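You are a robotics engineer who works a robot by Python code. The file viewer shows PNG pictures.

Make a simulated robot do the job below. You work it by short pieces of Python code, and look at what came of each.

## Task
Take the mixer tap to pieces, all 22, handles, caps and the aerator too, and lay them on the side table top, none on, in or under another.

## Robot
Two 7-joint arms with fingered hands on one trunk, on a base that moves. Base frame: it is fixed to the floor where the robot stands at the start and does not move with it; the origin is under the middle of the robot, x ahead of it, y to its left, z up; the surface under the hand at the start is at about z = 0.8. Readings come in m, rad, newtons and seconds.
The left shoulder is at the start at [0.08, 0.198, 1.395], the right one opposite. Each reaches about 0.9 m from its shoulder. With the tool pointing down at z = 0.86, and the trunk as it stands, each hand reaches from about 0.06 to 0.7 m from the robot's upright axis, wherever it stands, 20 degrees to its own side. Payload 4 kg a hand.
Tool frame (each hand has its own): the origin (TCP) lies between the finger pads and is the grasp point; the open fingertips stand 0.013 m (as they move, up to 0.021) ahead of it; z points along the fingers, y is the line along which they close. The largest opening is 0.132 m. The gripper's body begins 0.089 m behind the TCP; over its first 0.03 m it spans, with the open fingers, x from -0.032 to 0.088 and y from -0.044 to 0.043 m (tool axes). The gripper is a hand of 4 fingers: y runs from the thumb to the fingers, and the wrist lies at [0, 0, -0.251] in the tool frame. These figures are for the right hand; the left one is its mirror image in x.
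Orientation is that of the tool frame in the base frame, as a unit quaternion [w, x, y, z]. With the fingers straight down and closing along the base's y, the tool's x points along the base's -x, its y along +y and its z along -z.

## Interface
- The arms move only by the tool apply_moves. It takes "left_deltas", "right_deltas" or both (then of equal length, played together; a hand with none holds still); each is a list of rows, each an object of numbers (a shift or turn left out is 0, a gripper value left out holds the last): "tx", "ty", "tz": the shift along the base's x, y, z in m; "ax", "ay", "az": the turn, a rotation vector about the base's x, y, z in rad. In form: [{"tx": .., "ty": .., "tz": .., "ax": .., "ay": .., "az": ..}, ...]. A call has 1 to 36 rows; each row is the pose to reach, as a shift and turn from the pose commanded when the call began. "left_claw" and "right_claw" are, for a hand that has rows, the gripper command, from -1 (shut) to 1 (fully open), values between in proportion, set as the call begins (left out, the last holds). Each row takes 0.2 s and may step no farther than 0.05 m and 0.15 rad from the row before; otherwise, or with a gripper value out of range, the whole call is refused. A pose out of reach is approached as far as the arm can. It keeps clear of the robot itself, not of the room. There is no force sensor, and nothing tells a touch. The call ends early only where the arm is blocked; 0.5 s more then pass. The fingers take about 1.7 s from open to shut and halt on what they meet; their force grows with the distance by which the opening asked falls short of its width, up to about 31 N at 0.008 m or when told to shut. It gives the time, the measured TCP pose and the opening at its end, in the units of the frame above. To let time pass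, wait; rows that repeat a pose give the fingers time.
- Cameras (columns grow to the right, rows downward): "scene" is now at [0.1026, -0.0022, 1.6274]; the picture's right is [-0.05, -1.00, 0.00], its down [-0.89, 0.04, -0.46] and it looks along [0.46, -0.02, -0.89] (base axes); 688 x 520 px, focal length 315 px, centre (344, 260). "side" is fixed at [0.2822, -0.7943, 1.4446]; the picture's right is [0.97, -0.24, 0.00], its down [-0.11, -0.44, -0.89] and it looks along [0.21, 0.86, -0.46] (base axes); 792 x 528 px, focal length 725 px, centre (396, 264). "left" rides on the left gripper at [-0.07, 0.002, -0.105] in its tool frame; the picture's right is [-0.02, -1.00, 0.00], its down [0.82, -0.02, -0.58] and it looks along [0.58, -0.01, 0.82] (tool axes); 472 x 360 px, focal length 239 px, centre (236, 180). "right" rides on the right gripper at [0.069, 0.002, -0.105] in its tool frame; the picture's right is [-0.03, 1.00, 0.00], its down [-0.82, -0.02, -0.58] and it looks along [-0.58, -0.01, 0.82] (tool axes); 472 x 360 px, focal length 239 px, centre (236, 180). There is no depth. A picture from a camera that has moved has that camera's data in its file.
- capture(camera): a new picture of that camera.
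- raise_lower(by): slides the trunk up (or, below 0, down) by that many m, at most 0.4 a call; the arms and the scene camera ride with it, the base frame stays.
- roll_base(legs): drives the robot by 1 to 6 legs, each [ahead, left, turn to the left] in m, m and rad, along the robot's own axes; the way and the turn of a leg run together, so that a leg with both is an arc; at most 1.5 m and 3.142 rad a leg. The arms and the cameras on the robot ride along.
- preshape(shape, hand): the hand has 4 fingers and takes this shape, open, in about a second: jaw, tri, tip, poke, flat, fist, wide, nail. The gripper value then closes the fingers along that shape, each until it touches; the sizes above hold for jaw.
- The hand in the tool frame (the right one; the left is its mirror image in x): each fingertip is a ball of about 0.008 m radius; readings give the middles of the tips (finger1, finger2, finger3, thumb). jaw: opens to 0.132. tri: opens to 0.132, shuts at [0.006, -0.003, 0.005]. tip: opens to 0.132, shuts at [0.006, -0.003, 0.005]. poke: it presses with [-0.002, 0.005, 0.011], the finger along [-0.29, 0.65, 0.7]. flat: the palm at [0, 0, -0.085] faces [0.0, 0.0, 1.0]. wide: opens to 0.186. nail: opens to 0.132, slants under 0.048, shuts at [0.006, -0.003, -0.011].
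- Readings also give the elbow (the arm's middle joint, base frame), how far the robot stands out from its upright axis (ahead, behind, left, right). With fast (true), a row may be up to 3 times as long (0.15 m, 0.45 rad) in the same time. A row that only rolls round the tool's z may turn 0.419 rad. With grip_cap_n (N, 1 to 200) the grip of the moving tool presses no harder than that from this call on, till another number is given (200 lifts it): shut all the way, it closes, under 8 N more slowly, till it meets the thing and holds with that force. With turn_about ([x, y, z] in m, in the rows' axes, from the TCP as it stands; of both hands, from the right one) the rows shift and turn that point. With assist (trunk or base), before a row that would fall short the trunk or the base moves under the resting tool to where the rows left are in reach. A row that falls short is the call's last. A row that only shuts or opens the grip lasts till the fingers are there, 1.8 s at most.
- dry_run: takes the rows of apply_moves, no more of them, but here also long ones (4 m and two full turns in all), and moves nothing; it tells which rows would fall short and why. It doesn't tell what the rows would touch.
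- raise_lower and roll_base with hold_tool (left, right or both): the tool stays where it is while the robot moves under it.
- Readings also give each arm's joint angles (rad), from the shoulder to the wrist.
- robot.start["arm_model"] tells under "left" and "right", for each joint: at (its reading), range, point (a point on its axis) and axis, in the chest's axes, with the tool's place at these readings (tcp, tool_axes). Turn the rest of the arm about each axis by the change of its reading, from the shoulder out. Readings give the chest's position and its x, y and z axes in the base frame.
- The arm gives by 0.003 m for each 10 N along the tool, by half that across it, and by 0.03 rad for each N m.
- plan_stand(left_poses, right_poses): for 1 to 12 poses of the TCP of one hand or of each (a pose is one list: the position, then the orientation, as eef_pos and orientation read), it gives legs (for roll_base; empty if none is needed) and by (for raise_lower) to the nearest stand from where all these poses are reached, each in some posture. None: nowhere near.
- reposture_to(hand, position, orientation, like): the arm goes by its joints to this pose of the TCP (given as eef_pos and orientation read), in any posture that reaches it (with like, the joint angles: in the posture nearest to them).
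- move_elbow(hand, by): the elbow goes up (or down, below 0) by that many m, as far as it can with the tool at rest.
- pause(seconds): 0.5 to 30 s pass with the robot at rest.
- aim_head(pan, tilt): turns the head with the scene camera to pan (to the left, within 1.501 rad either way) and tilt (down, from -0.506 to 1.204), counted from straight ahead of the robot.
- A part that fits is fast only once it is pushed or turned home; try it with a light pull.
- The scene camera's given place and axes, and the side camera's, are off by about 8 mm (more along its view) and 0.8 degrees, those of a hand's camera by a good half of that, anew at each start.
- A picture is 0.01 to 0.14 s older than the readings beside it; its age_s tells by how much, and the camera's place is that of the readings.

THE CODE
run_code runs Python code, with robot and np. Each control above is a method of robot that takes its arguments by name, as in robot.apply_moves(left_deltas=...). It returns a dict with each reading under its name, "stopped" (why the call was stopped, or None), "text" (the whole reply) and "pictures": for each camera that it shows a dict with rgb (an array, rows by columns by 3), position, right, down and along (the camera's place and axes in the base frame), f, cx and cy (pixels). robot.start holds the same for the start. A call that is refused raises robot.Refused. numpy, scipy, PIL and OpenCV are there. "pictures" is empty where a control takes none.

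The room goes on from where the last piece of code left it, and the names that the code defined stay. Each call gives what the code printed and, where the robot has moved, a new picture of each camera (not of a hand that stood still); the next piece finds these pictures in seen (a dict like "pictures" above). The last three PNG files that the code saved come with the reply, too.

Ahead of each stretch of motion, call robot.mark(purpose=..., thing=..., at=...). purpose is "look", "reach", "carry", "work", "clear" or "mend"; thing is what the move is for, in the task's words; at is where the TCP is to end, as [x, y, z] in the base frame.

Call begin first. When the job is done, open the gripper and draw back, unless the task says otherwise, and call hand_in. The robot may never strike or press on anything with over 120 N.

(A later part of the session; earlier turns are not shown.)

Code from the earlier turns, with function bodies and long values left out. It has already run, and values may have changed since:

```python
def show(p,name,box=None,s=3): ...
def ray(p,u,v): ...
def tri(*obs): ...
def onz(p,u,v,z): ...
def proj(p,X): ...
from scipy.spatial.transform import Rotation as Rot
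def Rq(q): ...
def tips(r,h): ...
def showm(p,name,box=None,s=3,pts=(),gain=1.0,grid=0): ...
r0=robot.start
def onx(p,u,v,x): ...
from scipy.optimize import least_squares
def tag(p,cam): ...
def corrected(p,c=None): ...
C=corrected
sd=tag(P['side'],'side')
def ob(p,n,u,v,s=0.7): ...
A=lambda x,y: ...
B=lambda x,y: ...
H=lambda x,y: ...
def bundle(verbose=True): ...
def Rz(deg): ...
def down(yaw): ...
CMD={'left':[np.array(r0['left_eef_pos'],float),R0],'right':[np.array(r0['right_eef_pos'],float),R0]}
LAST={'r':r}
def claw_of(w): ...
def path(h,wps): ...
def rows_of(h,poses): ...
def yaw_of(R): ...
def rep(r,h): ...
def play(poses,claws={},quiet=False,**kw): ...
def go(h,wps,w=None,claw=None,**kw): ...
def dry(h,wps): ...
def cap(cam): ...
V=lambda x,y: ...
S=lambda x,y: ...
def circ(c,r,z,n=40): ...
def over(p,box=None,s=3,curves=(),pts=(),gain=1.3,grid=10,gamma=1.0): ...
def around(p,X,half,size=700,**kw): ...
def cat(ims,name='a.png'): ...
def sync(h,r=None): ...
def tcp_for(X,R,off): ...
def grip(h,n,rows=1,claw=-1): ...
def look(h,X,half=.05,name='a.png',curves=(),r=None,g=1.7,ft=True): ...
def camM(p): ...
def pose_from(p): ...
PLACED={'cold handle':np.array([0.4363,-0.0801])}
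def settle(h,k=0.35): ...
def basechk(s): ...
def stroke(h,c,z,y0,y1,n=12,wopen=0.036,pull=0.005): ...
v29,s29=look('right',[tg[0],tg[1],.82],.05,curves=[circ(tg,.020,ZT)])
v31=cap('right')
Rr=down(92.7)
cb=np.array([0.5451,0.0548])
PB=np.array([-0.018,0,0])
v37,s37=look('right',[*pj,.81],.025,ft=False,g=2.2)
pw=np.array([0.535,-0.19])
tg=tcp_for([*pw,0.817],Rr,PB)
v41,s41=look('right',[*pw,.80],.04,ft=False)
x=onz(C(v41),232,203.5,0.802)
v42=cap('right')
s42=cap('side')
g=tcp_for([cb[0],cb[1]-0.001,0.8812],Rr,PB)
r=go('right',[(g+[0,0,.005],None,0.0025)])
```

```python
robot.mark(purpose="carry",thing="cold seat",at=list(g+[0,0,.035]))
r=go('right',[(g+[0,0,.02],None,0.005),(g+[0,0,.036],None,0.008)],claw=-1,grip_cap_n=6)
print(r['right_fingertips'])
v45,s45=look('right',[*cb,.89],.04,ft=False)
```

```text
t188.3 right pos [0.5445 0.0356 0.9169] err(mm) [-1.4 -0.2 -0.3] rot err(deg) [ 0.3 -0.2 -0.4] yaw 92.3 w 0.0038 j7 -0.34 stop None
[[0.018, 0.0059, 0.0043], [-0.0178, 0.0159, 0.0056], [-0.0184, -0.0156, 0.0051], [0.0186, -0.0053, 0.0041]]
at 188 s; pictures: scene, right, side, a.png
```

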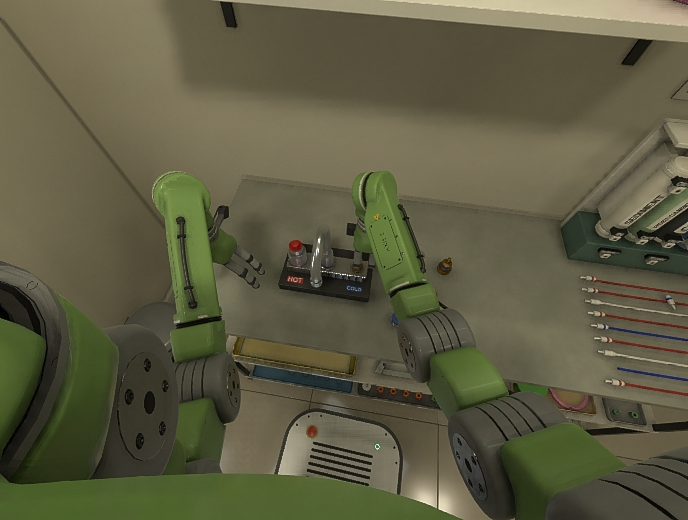

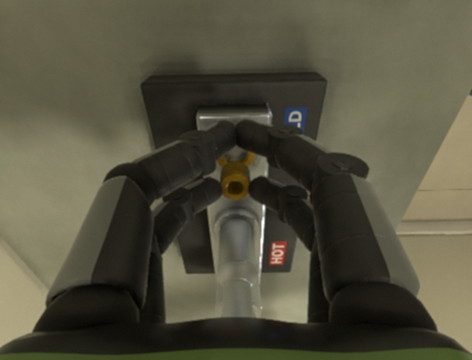

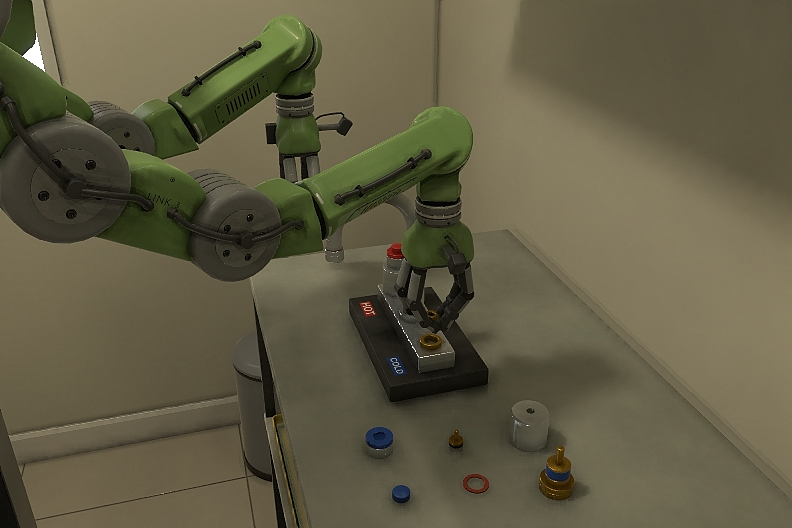

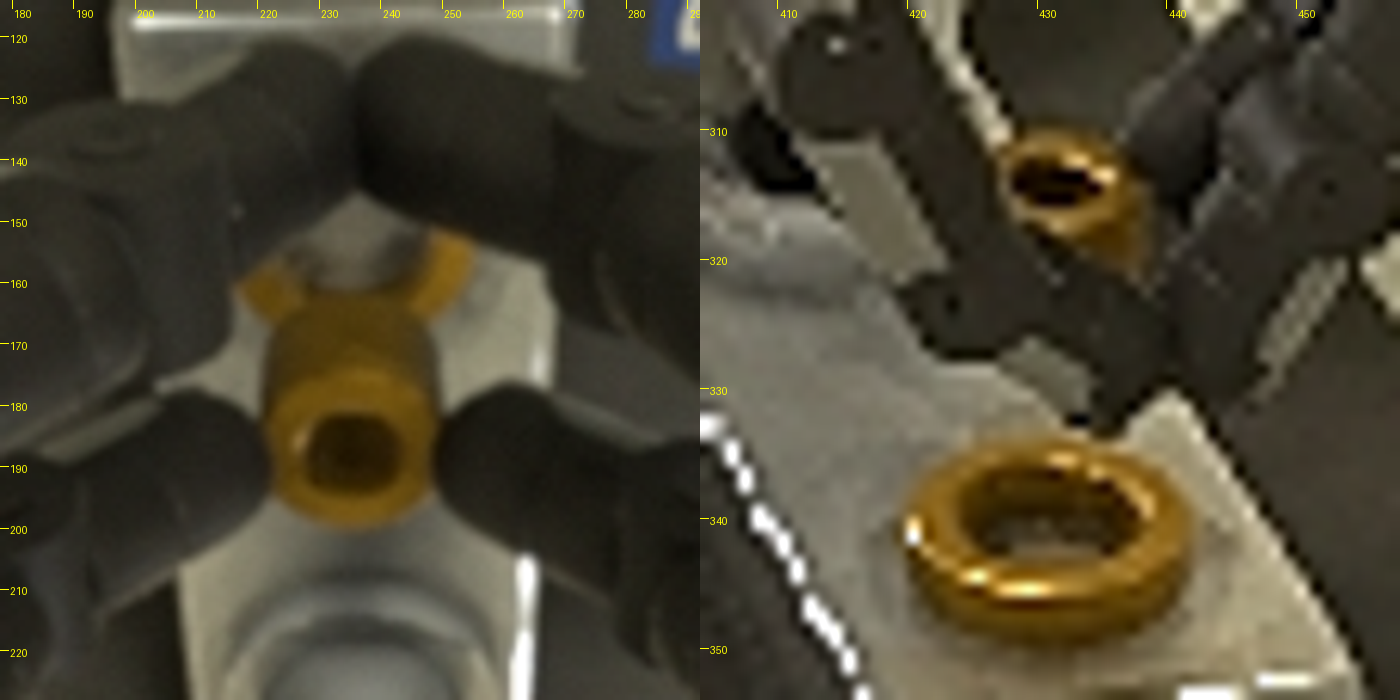

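```python
ps=np.array([0.535,-0.245])
tg=tcp_for([*ps,0.8225],Rr,PB)
r=go('right',[([g[0],0.01,0.917],None,0.025),([0.538,-0.18,0.885],None,0.042),(tg+[0,0.005,.035],None,0.035),(tg+[0,0,.012],None,0.014),(tg,None,0.006)])
robot.mark(purpose="clear",thing="cold seat",at=list(tg+[0,0,.03]))
r=go('right',[(None,None)],w=0.036,grip_cap_n=10)
v46=cap('right');s46=cap('side');k46=cap('scene')
PLACED['cold seat']=ps
cat([around(v46,[*ps,.81],.04,gain=1.8),around(k46,[0.48,0.135,.97],.1,gain=1.6)],'a.png')
cs=np.array([0.5414,0.1395])
cat([around(s46,[0.48,0.135,.96],.125,size=1000,gain=1.6)],'b.png')
```

```text
t192.1 right pos [ 0.5368 -0.2644  0.8236] err(mm) [ 1.  -1.4  1.1] rot err(deg) [ 0.2 -0.1 -0.3] yaw 92.4 w 0.0043 j7 -0.81 stop None
t193.1 right pos [ 0.5368 -0.2644  0.8237] err(mm) [ 1.  -1.4  1.2] rot err(deg) [ 0.2 -0.1 -0.3] yaw 92.4 w 0.036 j7 -0.81 stop None
at 193 s; pictures: scene, right, side, a.png, b.png
```

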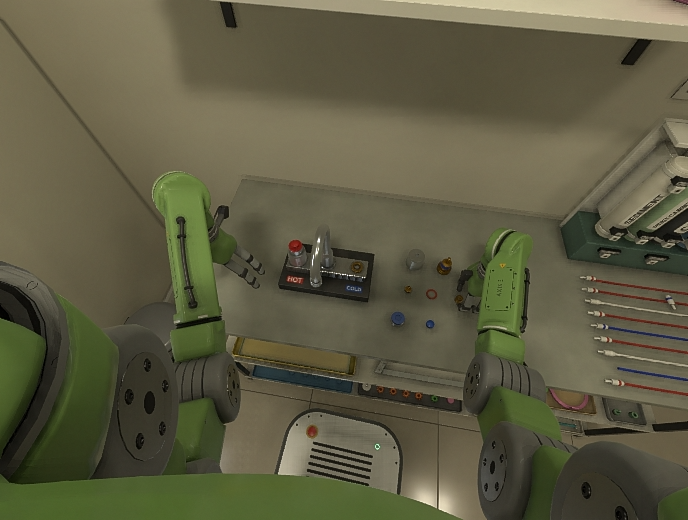

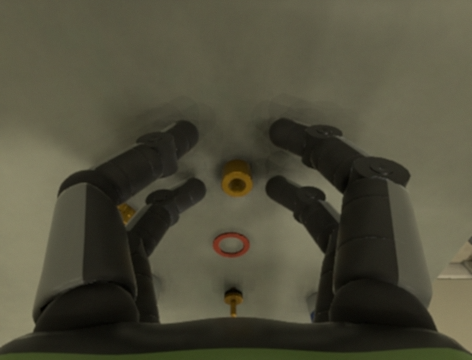

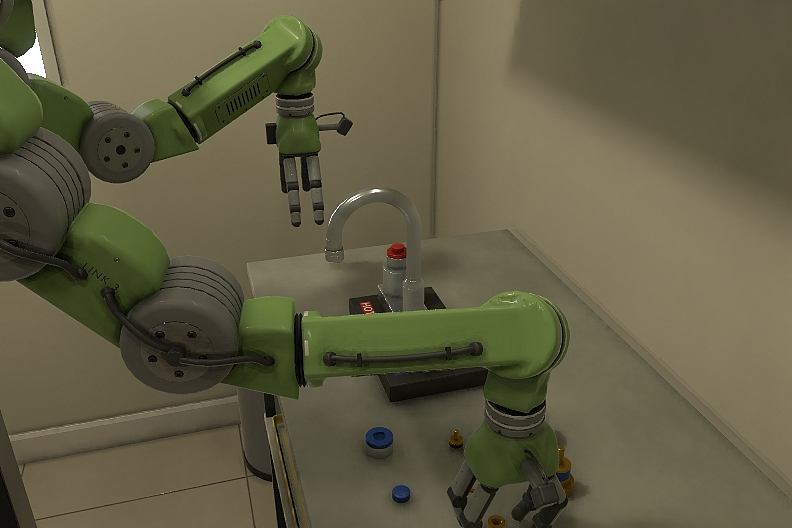

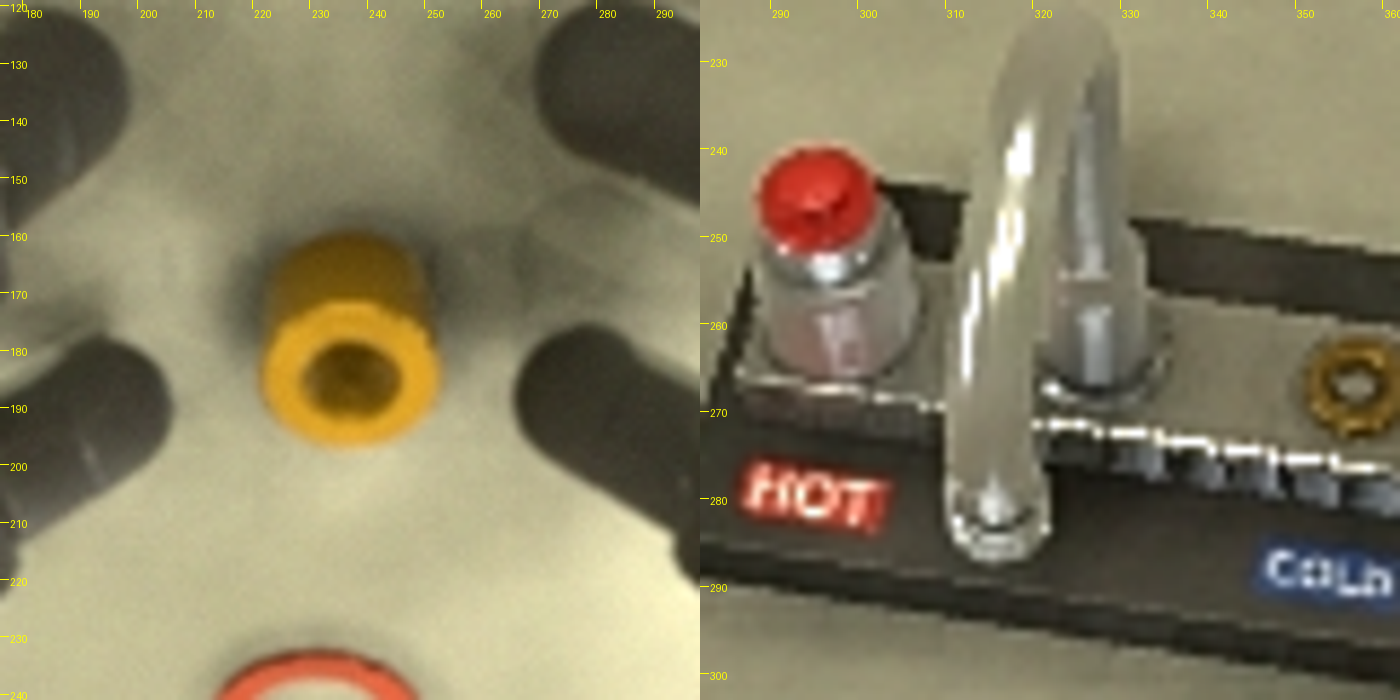

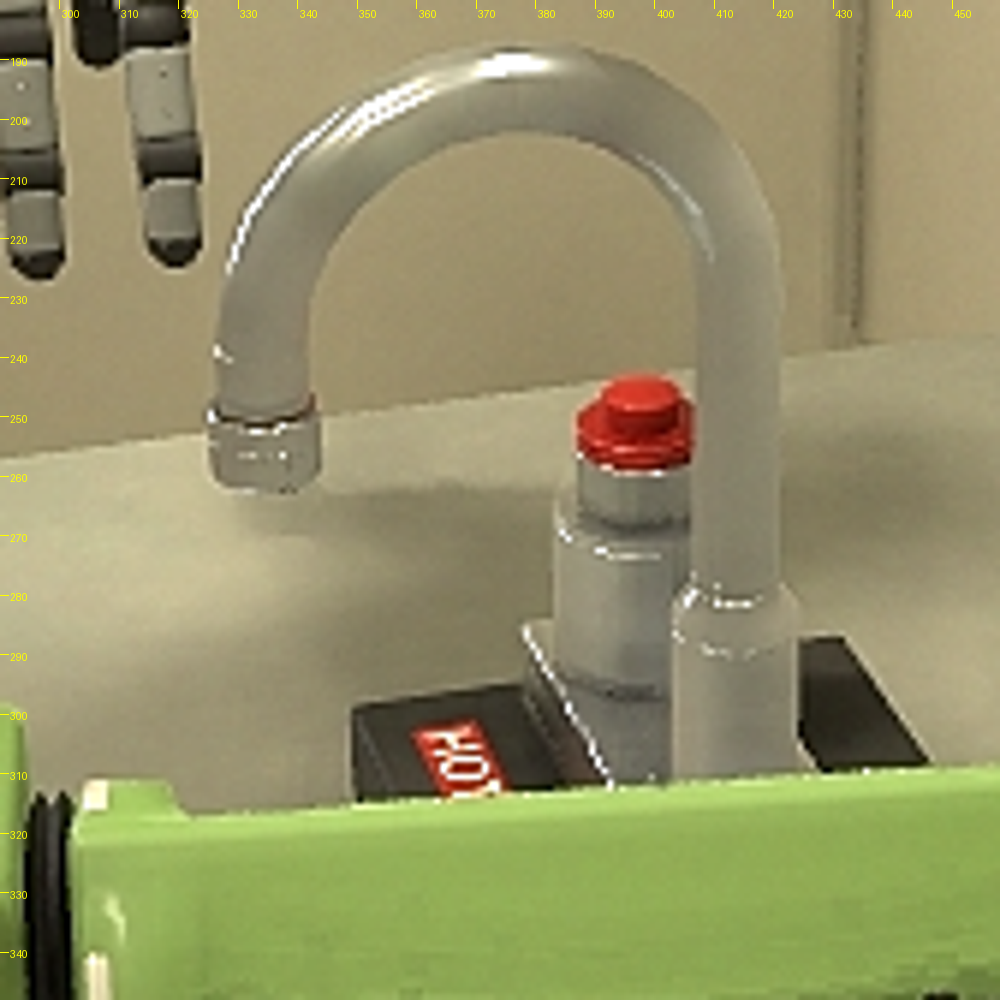

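```python
cr=np.array([0.5375,0.2243])
cs=(cb+cr)/2
def spout_curves(cs,reach,ang,zc,za0,za1,rt=0.0105):
    d=np.array([np.cos(np.radians(ang)),np.sin(np.radians(ang)),0]);c0=np.array([*cs,0.])
    Rb=reach/2;cc=c0+d*Rb+[0,0,zc];out=[]
    for rr in (Rb-rt,Rb+rt,Rb):
        out.append([cc+rr*(-d*np.cos(a)+np.array([0,0,1])*np.sin(a)) for a in np.linspace(0,np.pi,25)])
    ca=(c0+d*reach)[:2]
    out+=[circ(ca,.0135,za0),circ(ca,.0135,za1),circ(cs,.0155,.918),circ(cs,.0155,.868),circ(cs,.0205,.864),circ(cs,.0205,.860)]
    return out,ca
cvs,ca=spout_curves(cs,0.116,182.7,1.005,0.962,0.976);print(cs,ca)
cat([around(s46,[0.48,0.135,.98],.095,size=800,gain=1.6,curves=cvs),around(k46,[0.48,0.135,.97],.09,size=800,gain=1.6,curves=cvs)],'a.png')
cat([around(s37,[*cs,.885],.045,gain=1.6,curves=cvs),around(v31,[*cs,.885],.045,gain=1.6,curves=cvs)],'b.png')
cat([around(s29,[*cs,.885],.045,gain=1.6),around(v42,[*cs,.875],.045,gain=1.6)],'c.png')
```

```text
[0.5413  0.13955] [0.42542877 0.13408565]
at 193 s; pictures: a.png, b.png, c.png
```

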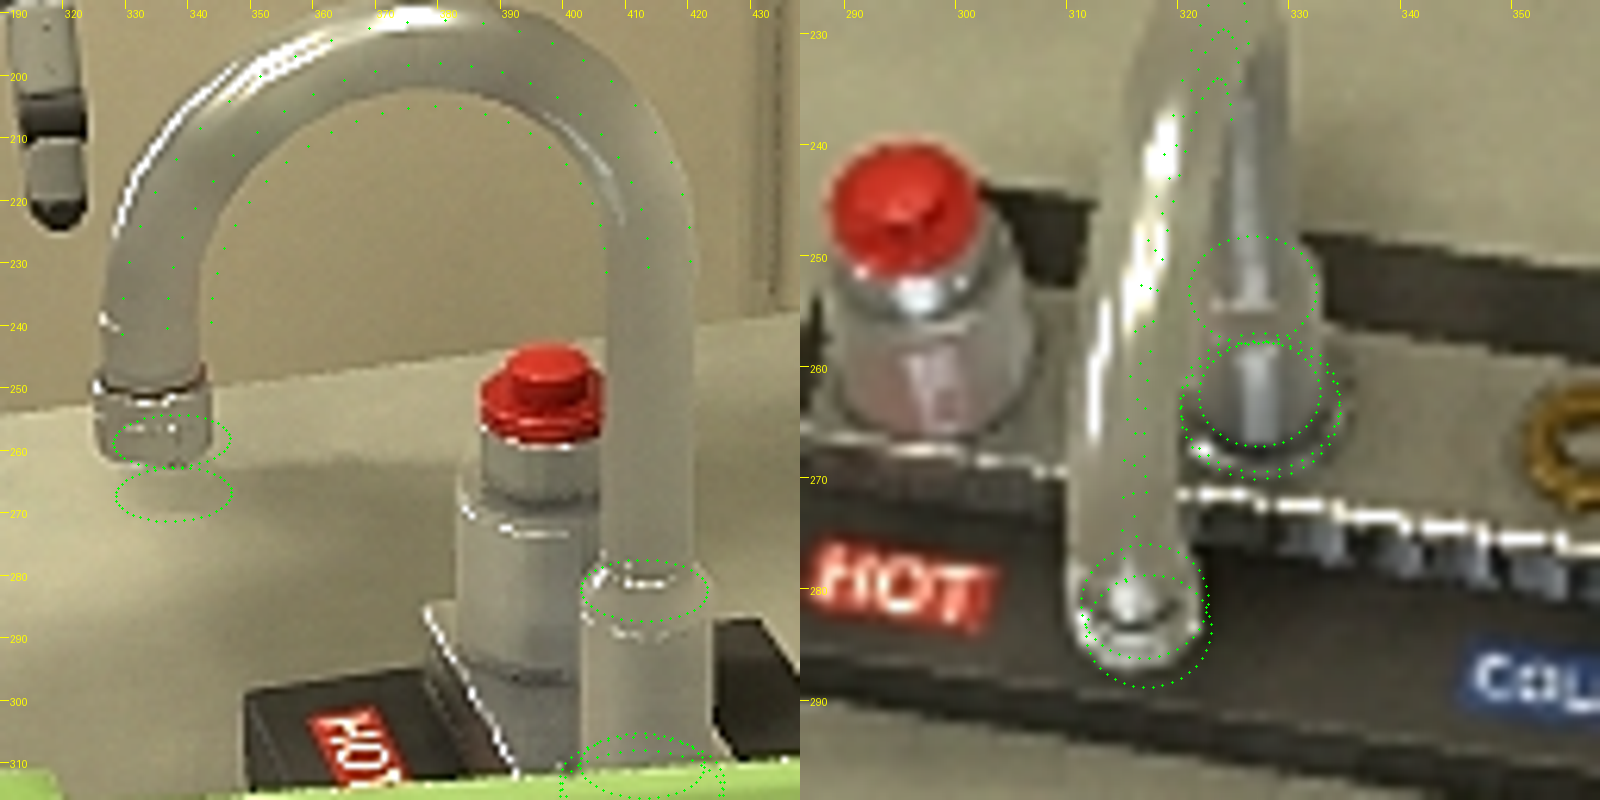

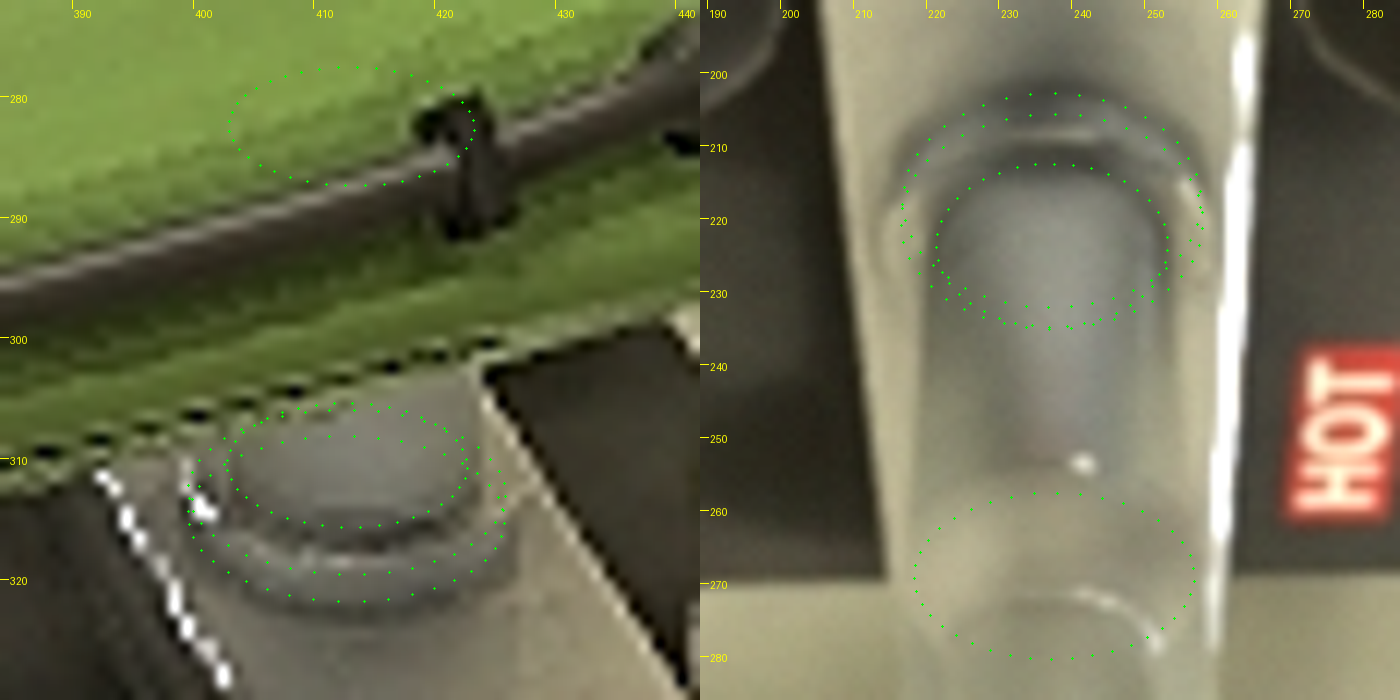

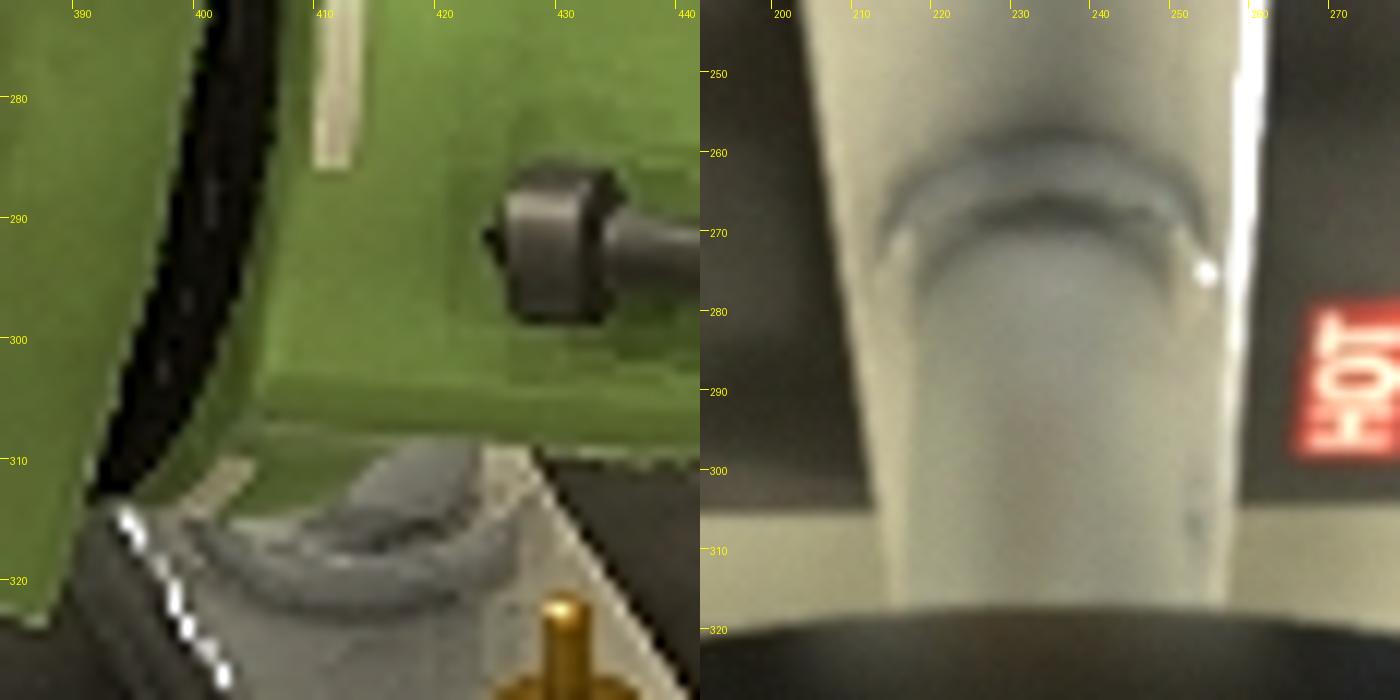

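```python
cvs,ca=spout_curves(cs,0.120,182.7,1.009,0.976,0.991);print(ca)
cat([around(s46,[0.43,0.135,1.0],.05,size=700,gain=1.6,curves=cvs),around(k46,[0.43,0.135,1.0],.05,size=700,gain=1.6,curves=cvs)],'a.png')
AER=np.array([ca[0],ca[1],0.9835])
def Rtilt(phi,a,sgn=-1):
    ph=np.radians(phi);a=np.radians(a);u=-np.array([np.cos(ph),np.sin(ph),0]);Z=np.array([0,0,1.])
    zt=np.cos(a)*u-np.sin(a)*Z;xt=sgn*(np.sin(a)*u+np.cos(a)*Z)
    return Rot.from_matrix(np.c_[xt,np.cross(zt,xt),zt])
def hand_pts(w,h='right'):
    P_=[]
    yt=w/2+0.008
    for x in(.018,-.018):
        for s in(1,-1):
            J=np.array([[x,s*yt,.005],[x,s*(yt+.018),-.012],[x,s*(.052+.2*(w-.02)),-.041],[x,s*.034,-.094]])
            for i in range(3):
                for t in np.linspace(0,1,6):
                    P_.append([*(J[i]+t*(J[i+1]-J[i])),.008 if i==0 else .0105])
    m=1 if h=='right' else -1
    for x in np.linspace(-.025,.025,4):
        for y in np.linspace(-.036,.036,5):
            for z in(-.10,-.12,-.14): P_.append([x,y,z,.011])
    for z in(-.12,-.14):
        for y in(-.01,.01): P_.append([-.043*m,y,z,.011])
    P_.append([.072*m,0,-.108,.019]);P_.append([.05*m,0,-.13,.01])
    for z in(-.16,-.2,-.25): P_.append([0,0,z,.036])
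    return np.array(P_)
tube=np.array(list(cvs[2])+[[*ca,z] for z in np.linspace(.995,1.009,4)]+[[*cs,z] for z in np.linspace(.87,1.009,20)])
def clear_(p,R,w):
    H_=hand_pts(w);keep=~((H_[:,0]==.018)&(H_[:,2]>-.01))
    X=R.apply(H_[keep,:3])+p
    return (np.linalg.norm(X[:,None]-tube[None],axis=2)-H_[keep,3][:,None]-.011).min()
PIN=np.array([.018,0,.005])
for a in(30,38,45):
    print(a,[(phi,round(1000*clear_(tcp_for(AER,Rtilt(phi,a),PIN),Rtilt(phi,a),.02)),round(1000*clear_(tcp_for(AER,Rtilt(phi,a),PIN),Rtilt(phi,a),.04))) for phi in(310,300,290,280,270,255,240,210,180)])
a=36
ps=[(np.array([0.52,-0.22,0.92]),down(92.7)),(np.array([0.46,-0.05,0.98]),Rtilt(270,60))]+[(tcp_for(AER,Rtilt(phi,a),PIN),Rtilt(phi,a)) for phi in [275,285]+list(range(275,110,-10))]
print(robot.dry_run(right_deltas=rows_of('right',ps))['text'])
```

```text
[0.42143322 0.13389723]
30 [(310, 0, -1), (300, 4, 4), (290, 6, 8), (280, 6, 13), (270, 6, 14), (255, 6, 14), (240, 6, 14), (210, 6, 14), (180, 6, 14)]
38 [(310, -10, -11), (300, -5, -5), (290, 1, 0), (280, 5, 5), (270, 10, 11), (255, 10, 17), (240, 10, 17), (210, 9, 17), (180, 10, 17)]
45 [(310, -17, -16), (300, -13, -13), (290, -8, -8), (280, -2, -2), (270, 3, 4), (255, 11, 13), (240, 12, 19), (210, 12, 19), (180, 12, 19)]
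right hand would fall short: row 3, 4, 5, 6, 7, 8, 9, 10, 11, 12, 13, 14, 15, 16, 17, 18, 19, 20, 21 (row 3: joint 5 at its end (1 is at the shoulder); short by 0.144 m and 0.314 rad; no clear posture reaches the last pose from here; it does with the base 0.0 m ahead and 0.1 to the left; it does with the tool turned by [0.471, 0.227, 0.0] rad about the base axes; with assist the robot looks for a place from which the rows are in reach)
right fingertips at the last pose, as now bent (base frame): [[0.445, 0.144, 0.984], [0.454, 0.125, 1.013], [0.406, 0.104, 1.013], [0.398, 0.123, 0.984]]
at 193 s; pictures: scene, side, a.png
```

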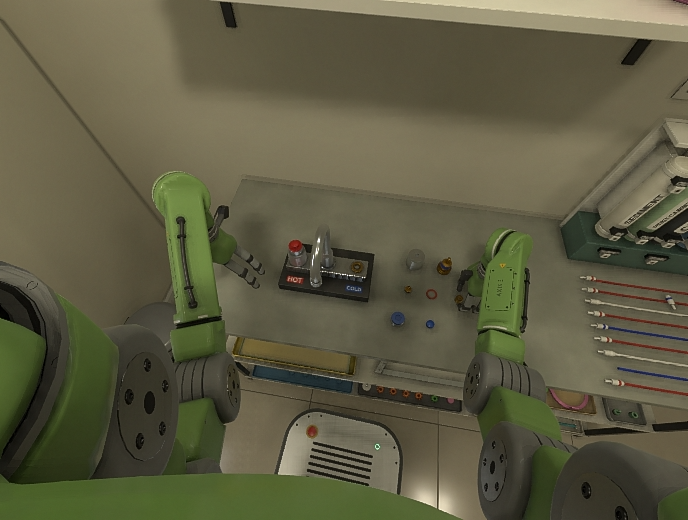

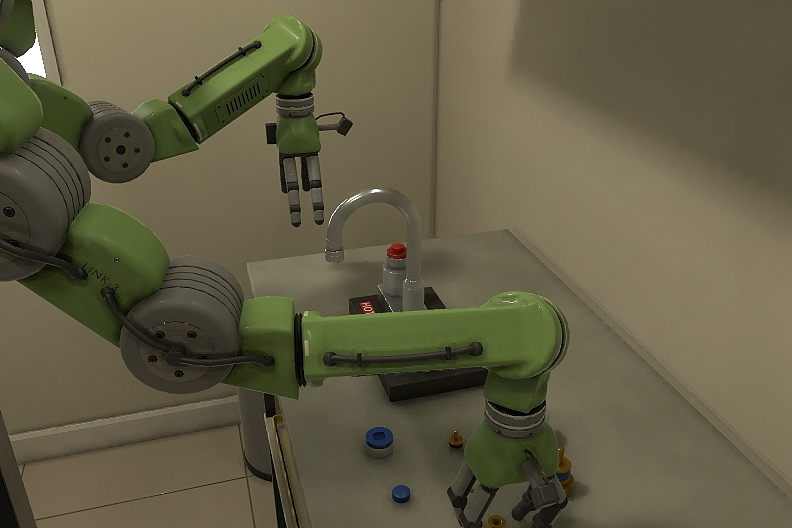

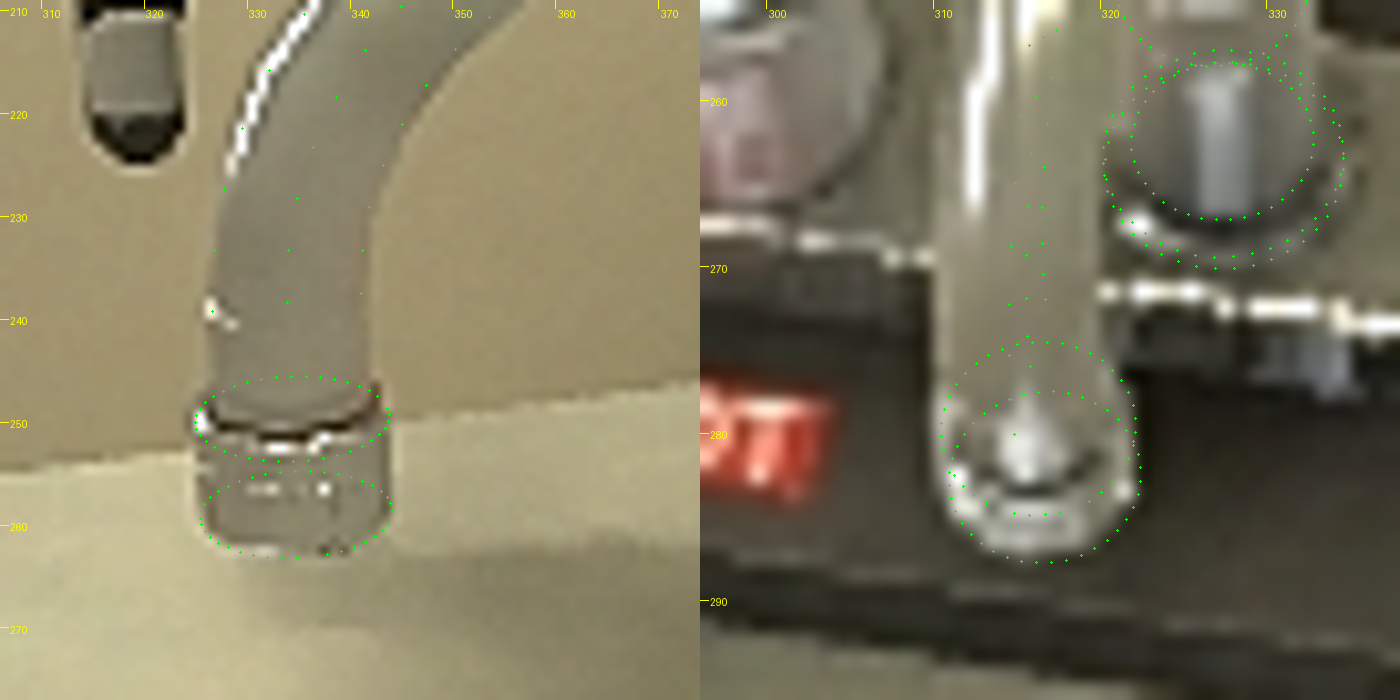

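```python
AM=r0['arm_model']
def fk(h,q,chest=None,full=False):
    m=AM[h];chest=np.array(LAST['r']['chest position']) if chest is None else chest
    Rm=np.eye(3);t=np.zeros(3);pts=[]
    for i in range(7):
        ax=np.array(m['axis'][i]);ax=ax/np.linalg.norm(ax);pt=np.array(m['point'][i])
        pts.append(Rm@pt+t+chest)
        Ri=Rot.from_rotvec(ax*(q[i]-m['at'][i])).as_matrix()
        t=t+Rm@(pt-Ri@pt);Rm=Rm@Ri
    p=Rm@np.array(m['tcp'])+t+chest;R=Rm@np.array(m['tool_axes']).T
    return (p,R,np.array(pts)) if full else (p,R)
rr=LAST['r'];p,R=fk('right',rr['right_joint angles']);print(p,rr['right_eef_pos'],np.degrees((Rot.from_matrix(R)*Rq(rr['right_orientation']).inv()).magnitude()),rr['right_joint angles'],rr['chest position'])
def ik(h,p,R,q0,chest=None,wq=0.01):
    lo,hi=np.array(AM[h]['range']).T;q0=np.clip(q0,lo+1e-3,hi-1e-3);Rt=R.as_matrix()
    def f(q):
        pp,RR=fk(h,q,chest);return np.r_[(pp-p)*10,Rot.from_matrix(RR@Rt.T).as_rotvec()*2,wq*(q-q0)]
    s=least_squares(f,q0,bounds=(lo,hi),max_nfev=60);e=f(s.x)
    return s.x,np.linalg.norm(e[:3])/10,np.linalg.norm(e[3:6])/2
rng=np.random.default_rng(0)
def sols(h,p,R,n=14,chest=None):
    lo,hi=np.array(AM[h]['range']).T;out=[]
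    for i in range(n):
        q,ep,er=ik(h,p,R,rng.uniform(lo,hi),chest,wq=1e-4)
        if ep<.002 and er<.01: out.append(q)
    return out
np.set_printoptions(suppress=True,linewidth=160)
for phi in(280,240,200,160,130):
    R=Rtilt(phi,35);S_=sols('right',tcp_for(AER,R,PIN),R)
    print(phi)
    for q in sorted(S_,key=lambda q:(q[5]>0,q[4])): print('  ',q.round(2),fk('right',q,full=True)[2][3].round(3))
```

```text
[ 0.53496374 -0.26388479  0.82746928] [0.5368, -0.2644, 0.8237] 0.4104113532036515 [0.147, 0.194, 0.374, 1.018, 2.522, 1.925, -0.81] [0.0019, 0.0007, 1.396]
280
   [-0.34 -0.42  1.62  0.25  1.46 -1.64 -2.65] [ 0.174 -0.163  1.216]
   [-0.34 -0.3   1.06  0.94  1.52 -1.83 -2.36] [ 0.167 -0.166  1.14 ]
   [-0.34 -0.28  1.02  0.98  1.52 -1.84 -2.34] [ 0.167 -0.166  1.135]
   [-0.34 -0.    0.41  1.47 -2.85  1.97 -0.3 ] [ 0.172 -0.164  1.088]
240
   [-0.58 -0.56  0.81  1.59  0.78 -1.15 -1.81] [ 0.067 -0.205  1.1  ]
   [-0.58 -0.2   0.14  2.02  0.79 -1.29 -1.7 ] [ 0.074 -0.201  1.062]
   [-0.58 -1.02  1.66  0.88  0.82 -0.83 -2.11] [ 0.068 -0.205  1.195]
   [-0.58 -0.87  1.37  1.15 -2.86  0.95  0.65] [ 0.065 -0.207  1.157]
200
   [-1.04 -0.8   1.36  1.09 -0.39 -1.11 -0.37] [ 0.078 -0.199  1.156]
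   [-1.04 -0.76  1.28  1.17 -0.37 -1.14 -0.39] [ 0.078 -0.199  1.146]
   [-1.04 -0.32  0.47  1.77 -0.22 -1.37 -0.47] [ 0.082 -0.193  1.076]
   [-1.04 -0.23  0.3   1.88  2.15  1.4   1.87] [ 0.083 -0.191  1.067]
   [-1.04 -0.66  1.08  1.34  2.16  1.21  2.06] [ 0.078 -0.199  1.124]
160
   [-1.2  -0.02  0.63  1.18 -0.26 -2.08  0.51] [ 0.124 -0.083  1.112]
   [-1.2   0.39 -0.21  1.72 -0.22 -2.16  0.47] [ 0.125 -0.078  1.082]
   [-1.2   0.41 -0.25  1.74  1.41  2.16  2.11] [ 0.125 -0.078  1.082]
   [-1.2   0.22  0.13  1.53  1.42  2.15  2.13] [ 0.125 -0.079  1.087]
   [-1.2   0.2   0.17  1.51  1.42  2.14  2.14] [ 0.125 -0.079  1.088]
   [-1.2   0.2   0.17  1.51  1.42  2.14  2.14] [ 0.125 -0.079  1.088]
   [-1.2   0.16  0.24  1.46  1.43  2.14  2.15] [ 0.125 -0.08   1.091]
   [-1.2  -0.12  0.88  0.97  1.51  2.02  2.33] [ 0.123 -0.084  1.133]
130
   [-1.15  0.38  0.9   0.14  0.   -2.34  1.26] [0.173 0.016 1.226]
   [-1.15  0.37  0.79  0.34  0.04 -2.43  1.27] [0.171 0.011 1.205]
   [-1.15  0.37  0.76  0.38  0.05 -2.44  1.27] [0.171 0.01  1.2  ]
   [-1.15  0.42  0.49  0.7   0.13 -2.58  1.29] [0.169 0.007 1.169]
   [-1.15  0.44  0.41  0.77  0.14 -2.61  1.29] [0.169 0.006 1.163]
   [-1.15  0.59  0.06  1.05  0.2  -2.7   1.32] [0.169 0.006 1.144]
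   [-1.15  0.74 -0.27  1.23  1.02  2.72  2.13] [0.169 0.006 1.14 ]
   [-1.15  0.62 -0.01  1.09  1.03  2.71  2.15] [0.169 0.006 1.142]
   [-1.15  0.44  0.43  0.76  1.15  2.6   2.3 ] [0.169 0.006 1.164]
at 193 s; pictures: none, as the robot has not moved
```

```python
print(onz(C(sd),120,455,0.0),onz(C(sd),262,478,0.0))
PINL=np.array([-.018,0,.005])
def RtL(phi,a): return Rtilt(phi,a,+1)   # left hand, camera underneath
CMD['left'][0]=np.array([0.4014,0.3433,0.9868])
for a in(35,):
    ps=[(np.array([0.41,0.32,1.0]),down(45)),(np.array([0.42,0.28,1.0]),RtL(90,65))]+[(tcp_for(AER,RtL(phi,a),PINL),RtL(phi,a)) for phi in [90,80]+list(range(90,250,10))]
    print([90,80]+list(range(90,250,10)))
    print(robot.dry_run(left_deltas=rows_of('left',ps))['text'])
q=np.array(LAST['r']['left_joint angles'])
for p,R in ps:
    q,ep,er=ik('left',p,R,q);print(q.round(2),round(ep,3),round(er,3),fk('left',q,full=True)[2][3].round(3))
```

```text
[-0.1025  0.9522  0.    ] [0.2871 0.76   0.    ]
[90, 80, 90, 100, 110, 120, 130, 140, 150, 160, 170, 180, 190, 200, 210, 220, 230, 240]
left hand would fall short: row 2, 3, 4, 5, 6, 7, 8, 9, 10, 11, 12, 13, 14, 15, 16, 17, 18, 19, 20 (row 2: joint 3, 7 at its end (1 is at the shoulder); short by 0.036 m and 0.768 rad; another posture of the arm reaches the last pose; with assist the robot looks for a place from which the rows are in reach)
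left fingertips at the last pose, as now bent (base frame): [[0.484, 0.096, 0.984], [0.495, 0.114, 1.014], [0.367, 0.188, 1.013], [0.356, 0.17, 0.984]]
[ 0.35 -0.6   1.46  1.08  1.   -2.52  3.  ] 0.0 0.0 [0.131 0.217 1.175]
[ 0.65 -0.62  1.66  0.52  1.24 -2.09  3.  ] 0.052 0.351 [0.132 0.237 1.206]
[ 0.44 -0.5   1.66  0.03  1.69 -2.02  3.  ] 0.05 0.32 [0.158 0.235 1.215]
[ 0.4  -0.45  1.66  0.03  1.65 -2.1   3.  ] 0.045 0.325 [0.167 0.235 1.219]
[ 0.44 -0.5   1.66  0.03  1.69 -2.02  3.  ] 0.05 0.32 [0.158 0.235 1.215]
[ 0.48 -0.56  1.66  0.03  1.73 -1.93  3.  ] 0.054 0.323 [0.148 0.233 1.21 ]
[ 0.49 -1.15  1.66  0.74  1.67 -1.6   3.  ] 0.037 0.373 [0.043 0.179 1.199]
[ 0.49 -1.15  1.66  0.7   1.71 -1.51  3.  ] 0.039 0.346 [0.043 0.178 1.199]
[ 0.48 -1.15  1.66  0.65  1.75 -1.4   3.  ] 0.045 0.334 [0.043 0.179 1.199]
[ 0.46 -1.15  1.66  0.61  1.79 -1.29  3.  ] 0.053 0.337 [0.043 0.179 1.199]
[ 0.42 -1.15  1.66  0.58  1.84 -1.17  3.  ] 0.064 0.353 [0.042 0.181 1.199]
[-0.12 -1.15  0.82  1.63  1.68 -0.15  3.  ] 0.027 0.361 [-0.094  0.218  1.157]
[-0.2  -0.88  0.51  2.14  2.86  0.95  1.35] 0.0 0.001 [-0.075  0.229  1.12 ]
[-0.42 -0.84  0.49  2.14  2.42  1.08  1.8 ] 0.0 0.0 [-0.057  0.258  1.114]
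[-0.59 -0.78  0.5   2.09  2.09  1.33  2.04] 0.0 0.0 [-0.028  0.269  1.105]
[-0.71 -0.7   0.53  2.01  1.85  1.6   2.13] 0.0 0.0 [0.003 0.262 1.096]
[-0.77 -0.61  0.58  1.9   1.65  1.84  2.15] 0.0 0.0 [0.031 0.244 1.09 ]
[-0.79 -0.52  0.62  1.78  1.48  2.07  2.14] 0.0 0.0 [0.057 0.22  1.087]
[-0.79 -0.44  0.66  1.64  1.31  2.29  2.11] 0.0 0.0 [0.081 0.196 1.089]
[-0.77 -0.36  0.72  1.48  1.14  2.51  2.06] 0.0 0.0 [0.105 0.173 1.095]
at 193 s; pictures: scene, side
```

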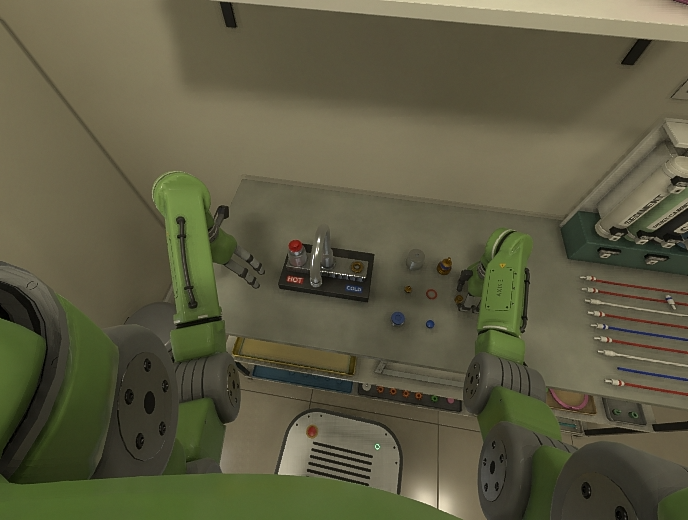

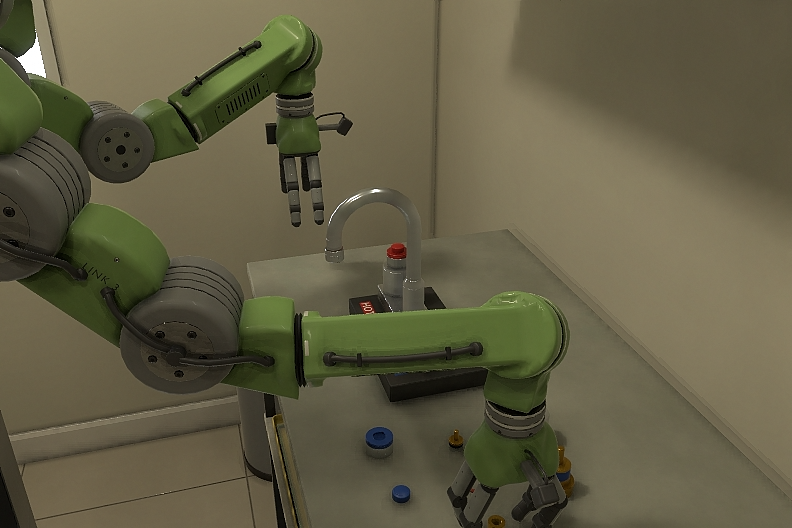

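```python
def pq(p,R):
    x,y,z,w=R.as_quat();return [float(v) for v in [*p,w,x,y,z]]
for phi in(280,240,220,200,180,165,150,135):
    R=Rtilt(phi,35);t=robot.plan_stand(right_poses=[pq(tcp_for(AER,R,PIN),R)]);print('R',phi,t['text'][:150])
for phi in(80,110,140,160,180,200,220):
    R=RtL(phi,35);t=robot.plan_stand(left_poses=[pq(tcp_for(AER,R,PINL),R)]);print('L',phi,t['text'][:150])
```

```text
R 280 legs: []
by: 0.0
R 240 legs: []
by: 0.0
R 220 legs: []
by: 0.0
R 200 legs: []
by: 0.0
R 180 legs: []
by: 0.0
R 165 legs: []
by: -0.1
R 150 legs: []
by: -0.1
R 135 legs: []
by: -0.2
L 80 legs: []
by: 0.0
L 110 legs: []
by: 0.0
L 140 legs: []
by: 0.0
L 160 legs: []
by: 0.0
L 180 legs: []
by: 0.0
L 200 legs: []
by: 0.0
L 220 legs: []
by: 0.0
at 193 s; pictures: scene, side
```

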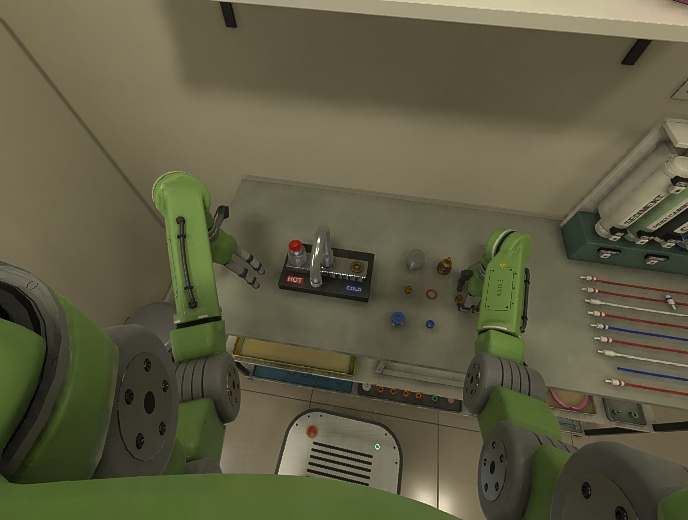

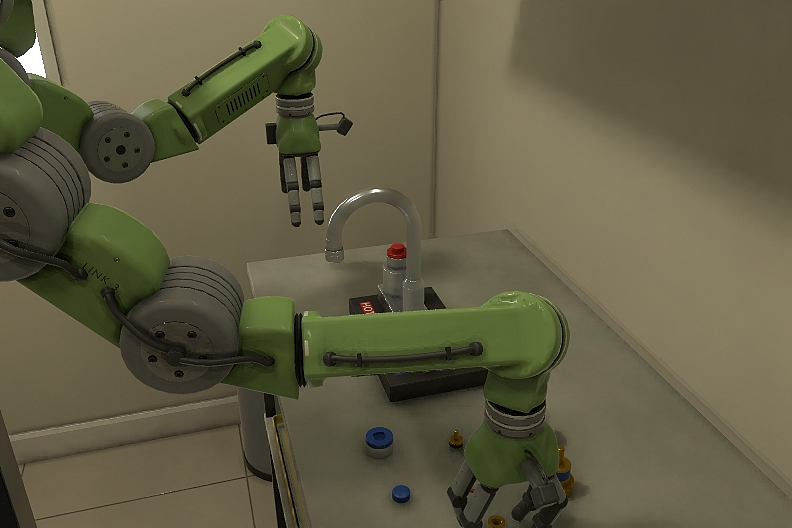

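```python
a=35
phis=[90,80]+list(range(90,250,10))
ps=[(np.array([0.41,0.35,1.0]),down(-90)),(np.array([0.42,0.35,1.0]),down(-180)),(np.array([0.42,0.33,1.0]),down(-250)),(np.array([0.42,0.26,1.0]),RtL(90,60))]+[(tcp_for(AER,RtL(phi,a),PINL),RtL(phi,a)) for phi in phis]
print({i+5:p for i,p in enumerate(phis)})
print(robot.dry_run(left_deltas=rows_of('left',ps))['text'])
q=np.array(LAST['r']['left_joint angles'])
for p,R in ps:
    q,ep,er=ik('left',p,R,q);print(q.round(2),round(ep,3),round(er,3),fk('left',q,full=True)[2][3].round(3))
```

```text
{5: 90, 6: 80, 7: 90, 8: 100, 9: 110, 10: 120, 11: 130, 12: 140, 13: 150, 14: 160, 15: 170, 16: 180, 17: 190, 18: 200, 19: 210, 20: 220, 21: 230, 22: 240}
left hand would fall short: row 13, 14, 15, 16, 17, 18, 19, 20, 21, 22 (row 13: the arm would meet the robot's body; short by 0.0 m and 0.14 rad; another posture of the arm reaches the last pose; with assist the robot looks for a place from which the rows are in reach)
left fingertips at the last pose, as now bent (base frame): [[0.484, 0.096, 0.984], [0.495, 0.114, 1.014], [0.367, 0.188, 1.013], [0.356, 0.17, 0.984]]
[ 0.43 -0.37  1.1   1.32  1.3  -2.86  0.86] 0.0 0.0 [0.15 0.23 1.14]
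[ 0.42 -0.32  1.08  1.31  1.3  -2.86 -0.69] 0.0 0.0 [0.159 0.233 1.14 ]
[ 0.37 -0.36  1.1   1.32  1.3  -2.86 -1.87] 0.0 0.0 [0.153 0.226 1.14 ]
[ 0.5  -0.42  1.33  0.94  1.82 -2.86 -2.15] 0.0 0.0 [0.155 0.239 1.168]
[ 0.38 -0.47  1.19  0.97  1.98 -2.54 -2.25] 0.0 0.0 [0.136 0.22  1.145]
[ 0.34 -0.36  1.25  0.74  2.1  -2.73 -2.22] 0.0 0.0 [0.167 0.228 1.162]
[ 0.38 -0.48  1.22  0.95  1.97 -2.53 -2.26] 0.0 0.0 [0.136 0.22  1.147]
[ 0.41 -0.6   1.19  1.12  1.84 -2.33 -2.29] 0.0 0.0 [0.105 0.209 1.138]
[ 0.42 -0.72  1.16  1.29  1.71 -2.14 -2.32] 0.0 0.0 [0.074 0.195 1.133]
[ 0.42 -0.83  1.12  1.44  1.58 -1.93 -2.33] 0.0 0.0 [0.042 0.181 1.132]
[ 0.4  -0.93  1.08  1.57  1.43 -1.7  -2.33] 0.0 0.0 [0.01  0.169 1.135]
[ 0.33 -1.03  1.03  1.69  1.26 -1.44 -2.29] 0.0 0.0 [-0.022  0.163  1.142]
[ 0.21 -1.11  1.    1.78  1.03 -1.16 -2.18] 0.0 0.0 [-0.052  0.169  1.151]
[ 0.03 -1.15  0.95  1.85  0.69 -0.91 -1.88] 0.0 0.0 [-0.073  0.193  1.156]
[-0.19 -1.15  0.91  1.89  0.19 -0.81 -1.33] 0.0 0.0 [-0.076  0.228  1.156]
[-0.42 -1.09  0.86  1.91 -0.21 -0.96 -0.73] 0.0 0.0 [-0.059  0.259  1.147]
[-0.59 -1.01  0.87  1.86 -0.37 -1.23 -0.32] 0.0 0.0 [-0.03   0.271  1.136]
[-0.71 -0.93  0.9   1.78 -0.4  -1.51 -0.02] 0.0 0.0 [0.    0.264 1.127]
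[-0.77 -0.83  0.93  1.67 -0.37 -1.76  0.22] 0.0 0.0 [0.028 0.247 1.119]
[-0.79 -0.72  0.95  1.55 -0.3  -2.    0.44] 0.0 0.0 [0.054 0.223 1.115]
[-0.79 -0.6   0.97  1.42 -0.2  -2.21  0.66] 0.0 0.0 [0.078 0.198 1.114]
[-0.77 -0.49  0.99  1.28 -0.06 -2.43  0.9 ] 0.0 0.0 [0.102 0.175 1.118]
at 193 s; pictures: scene, side
```

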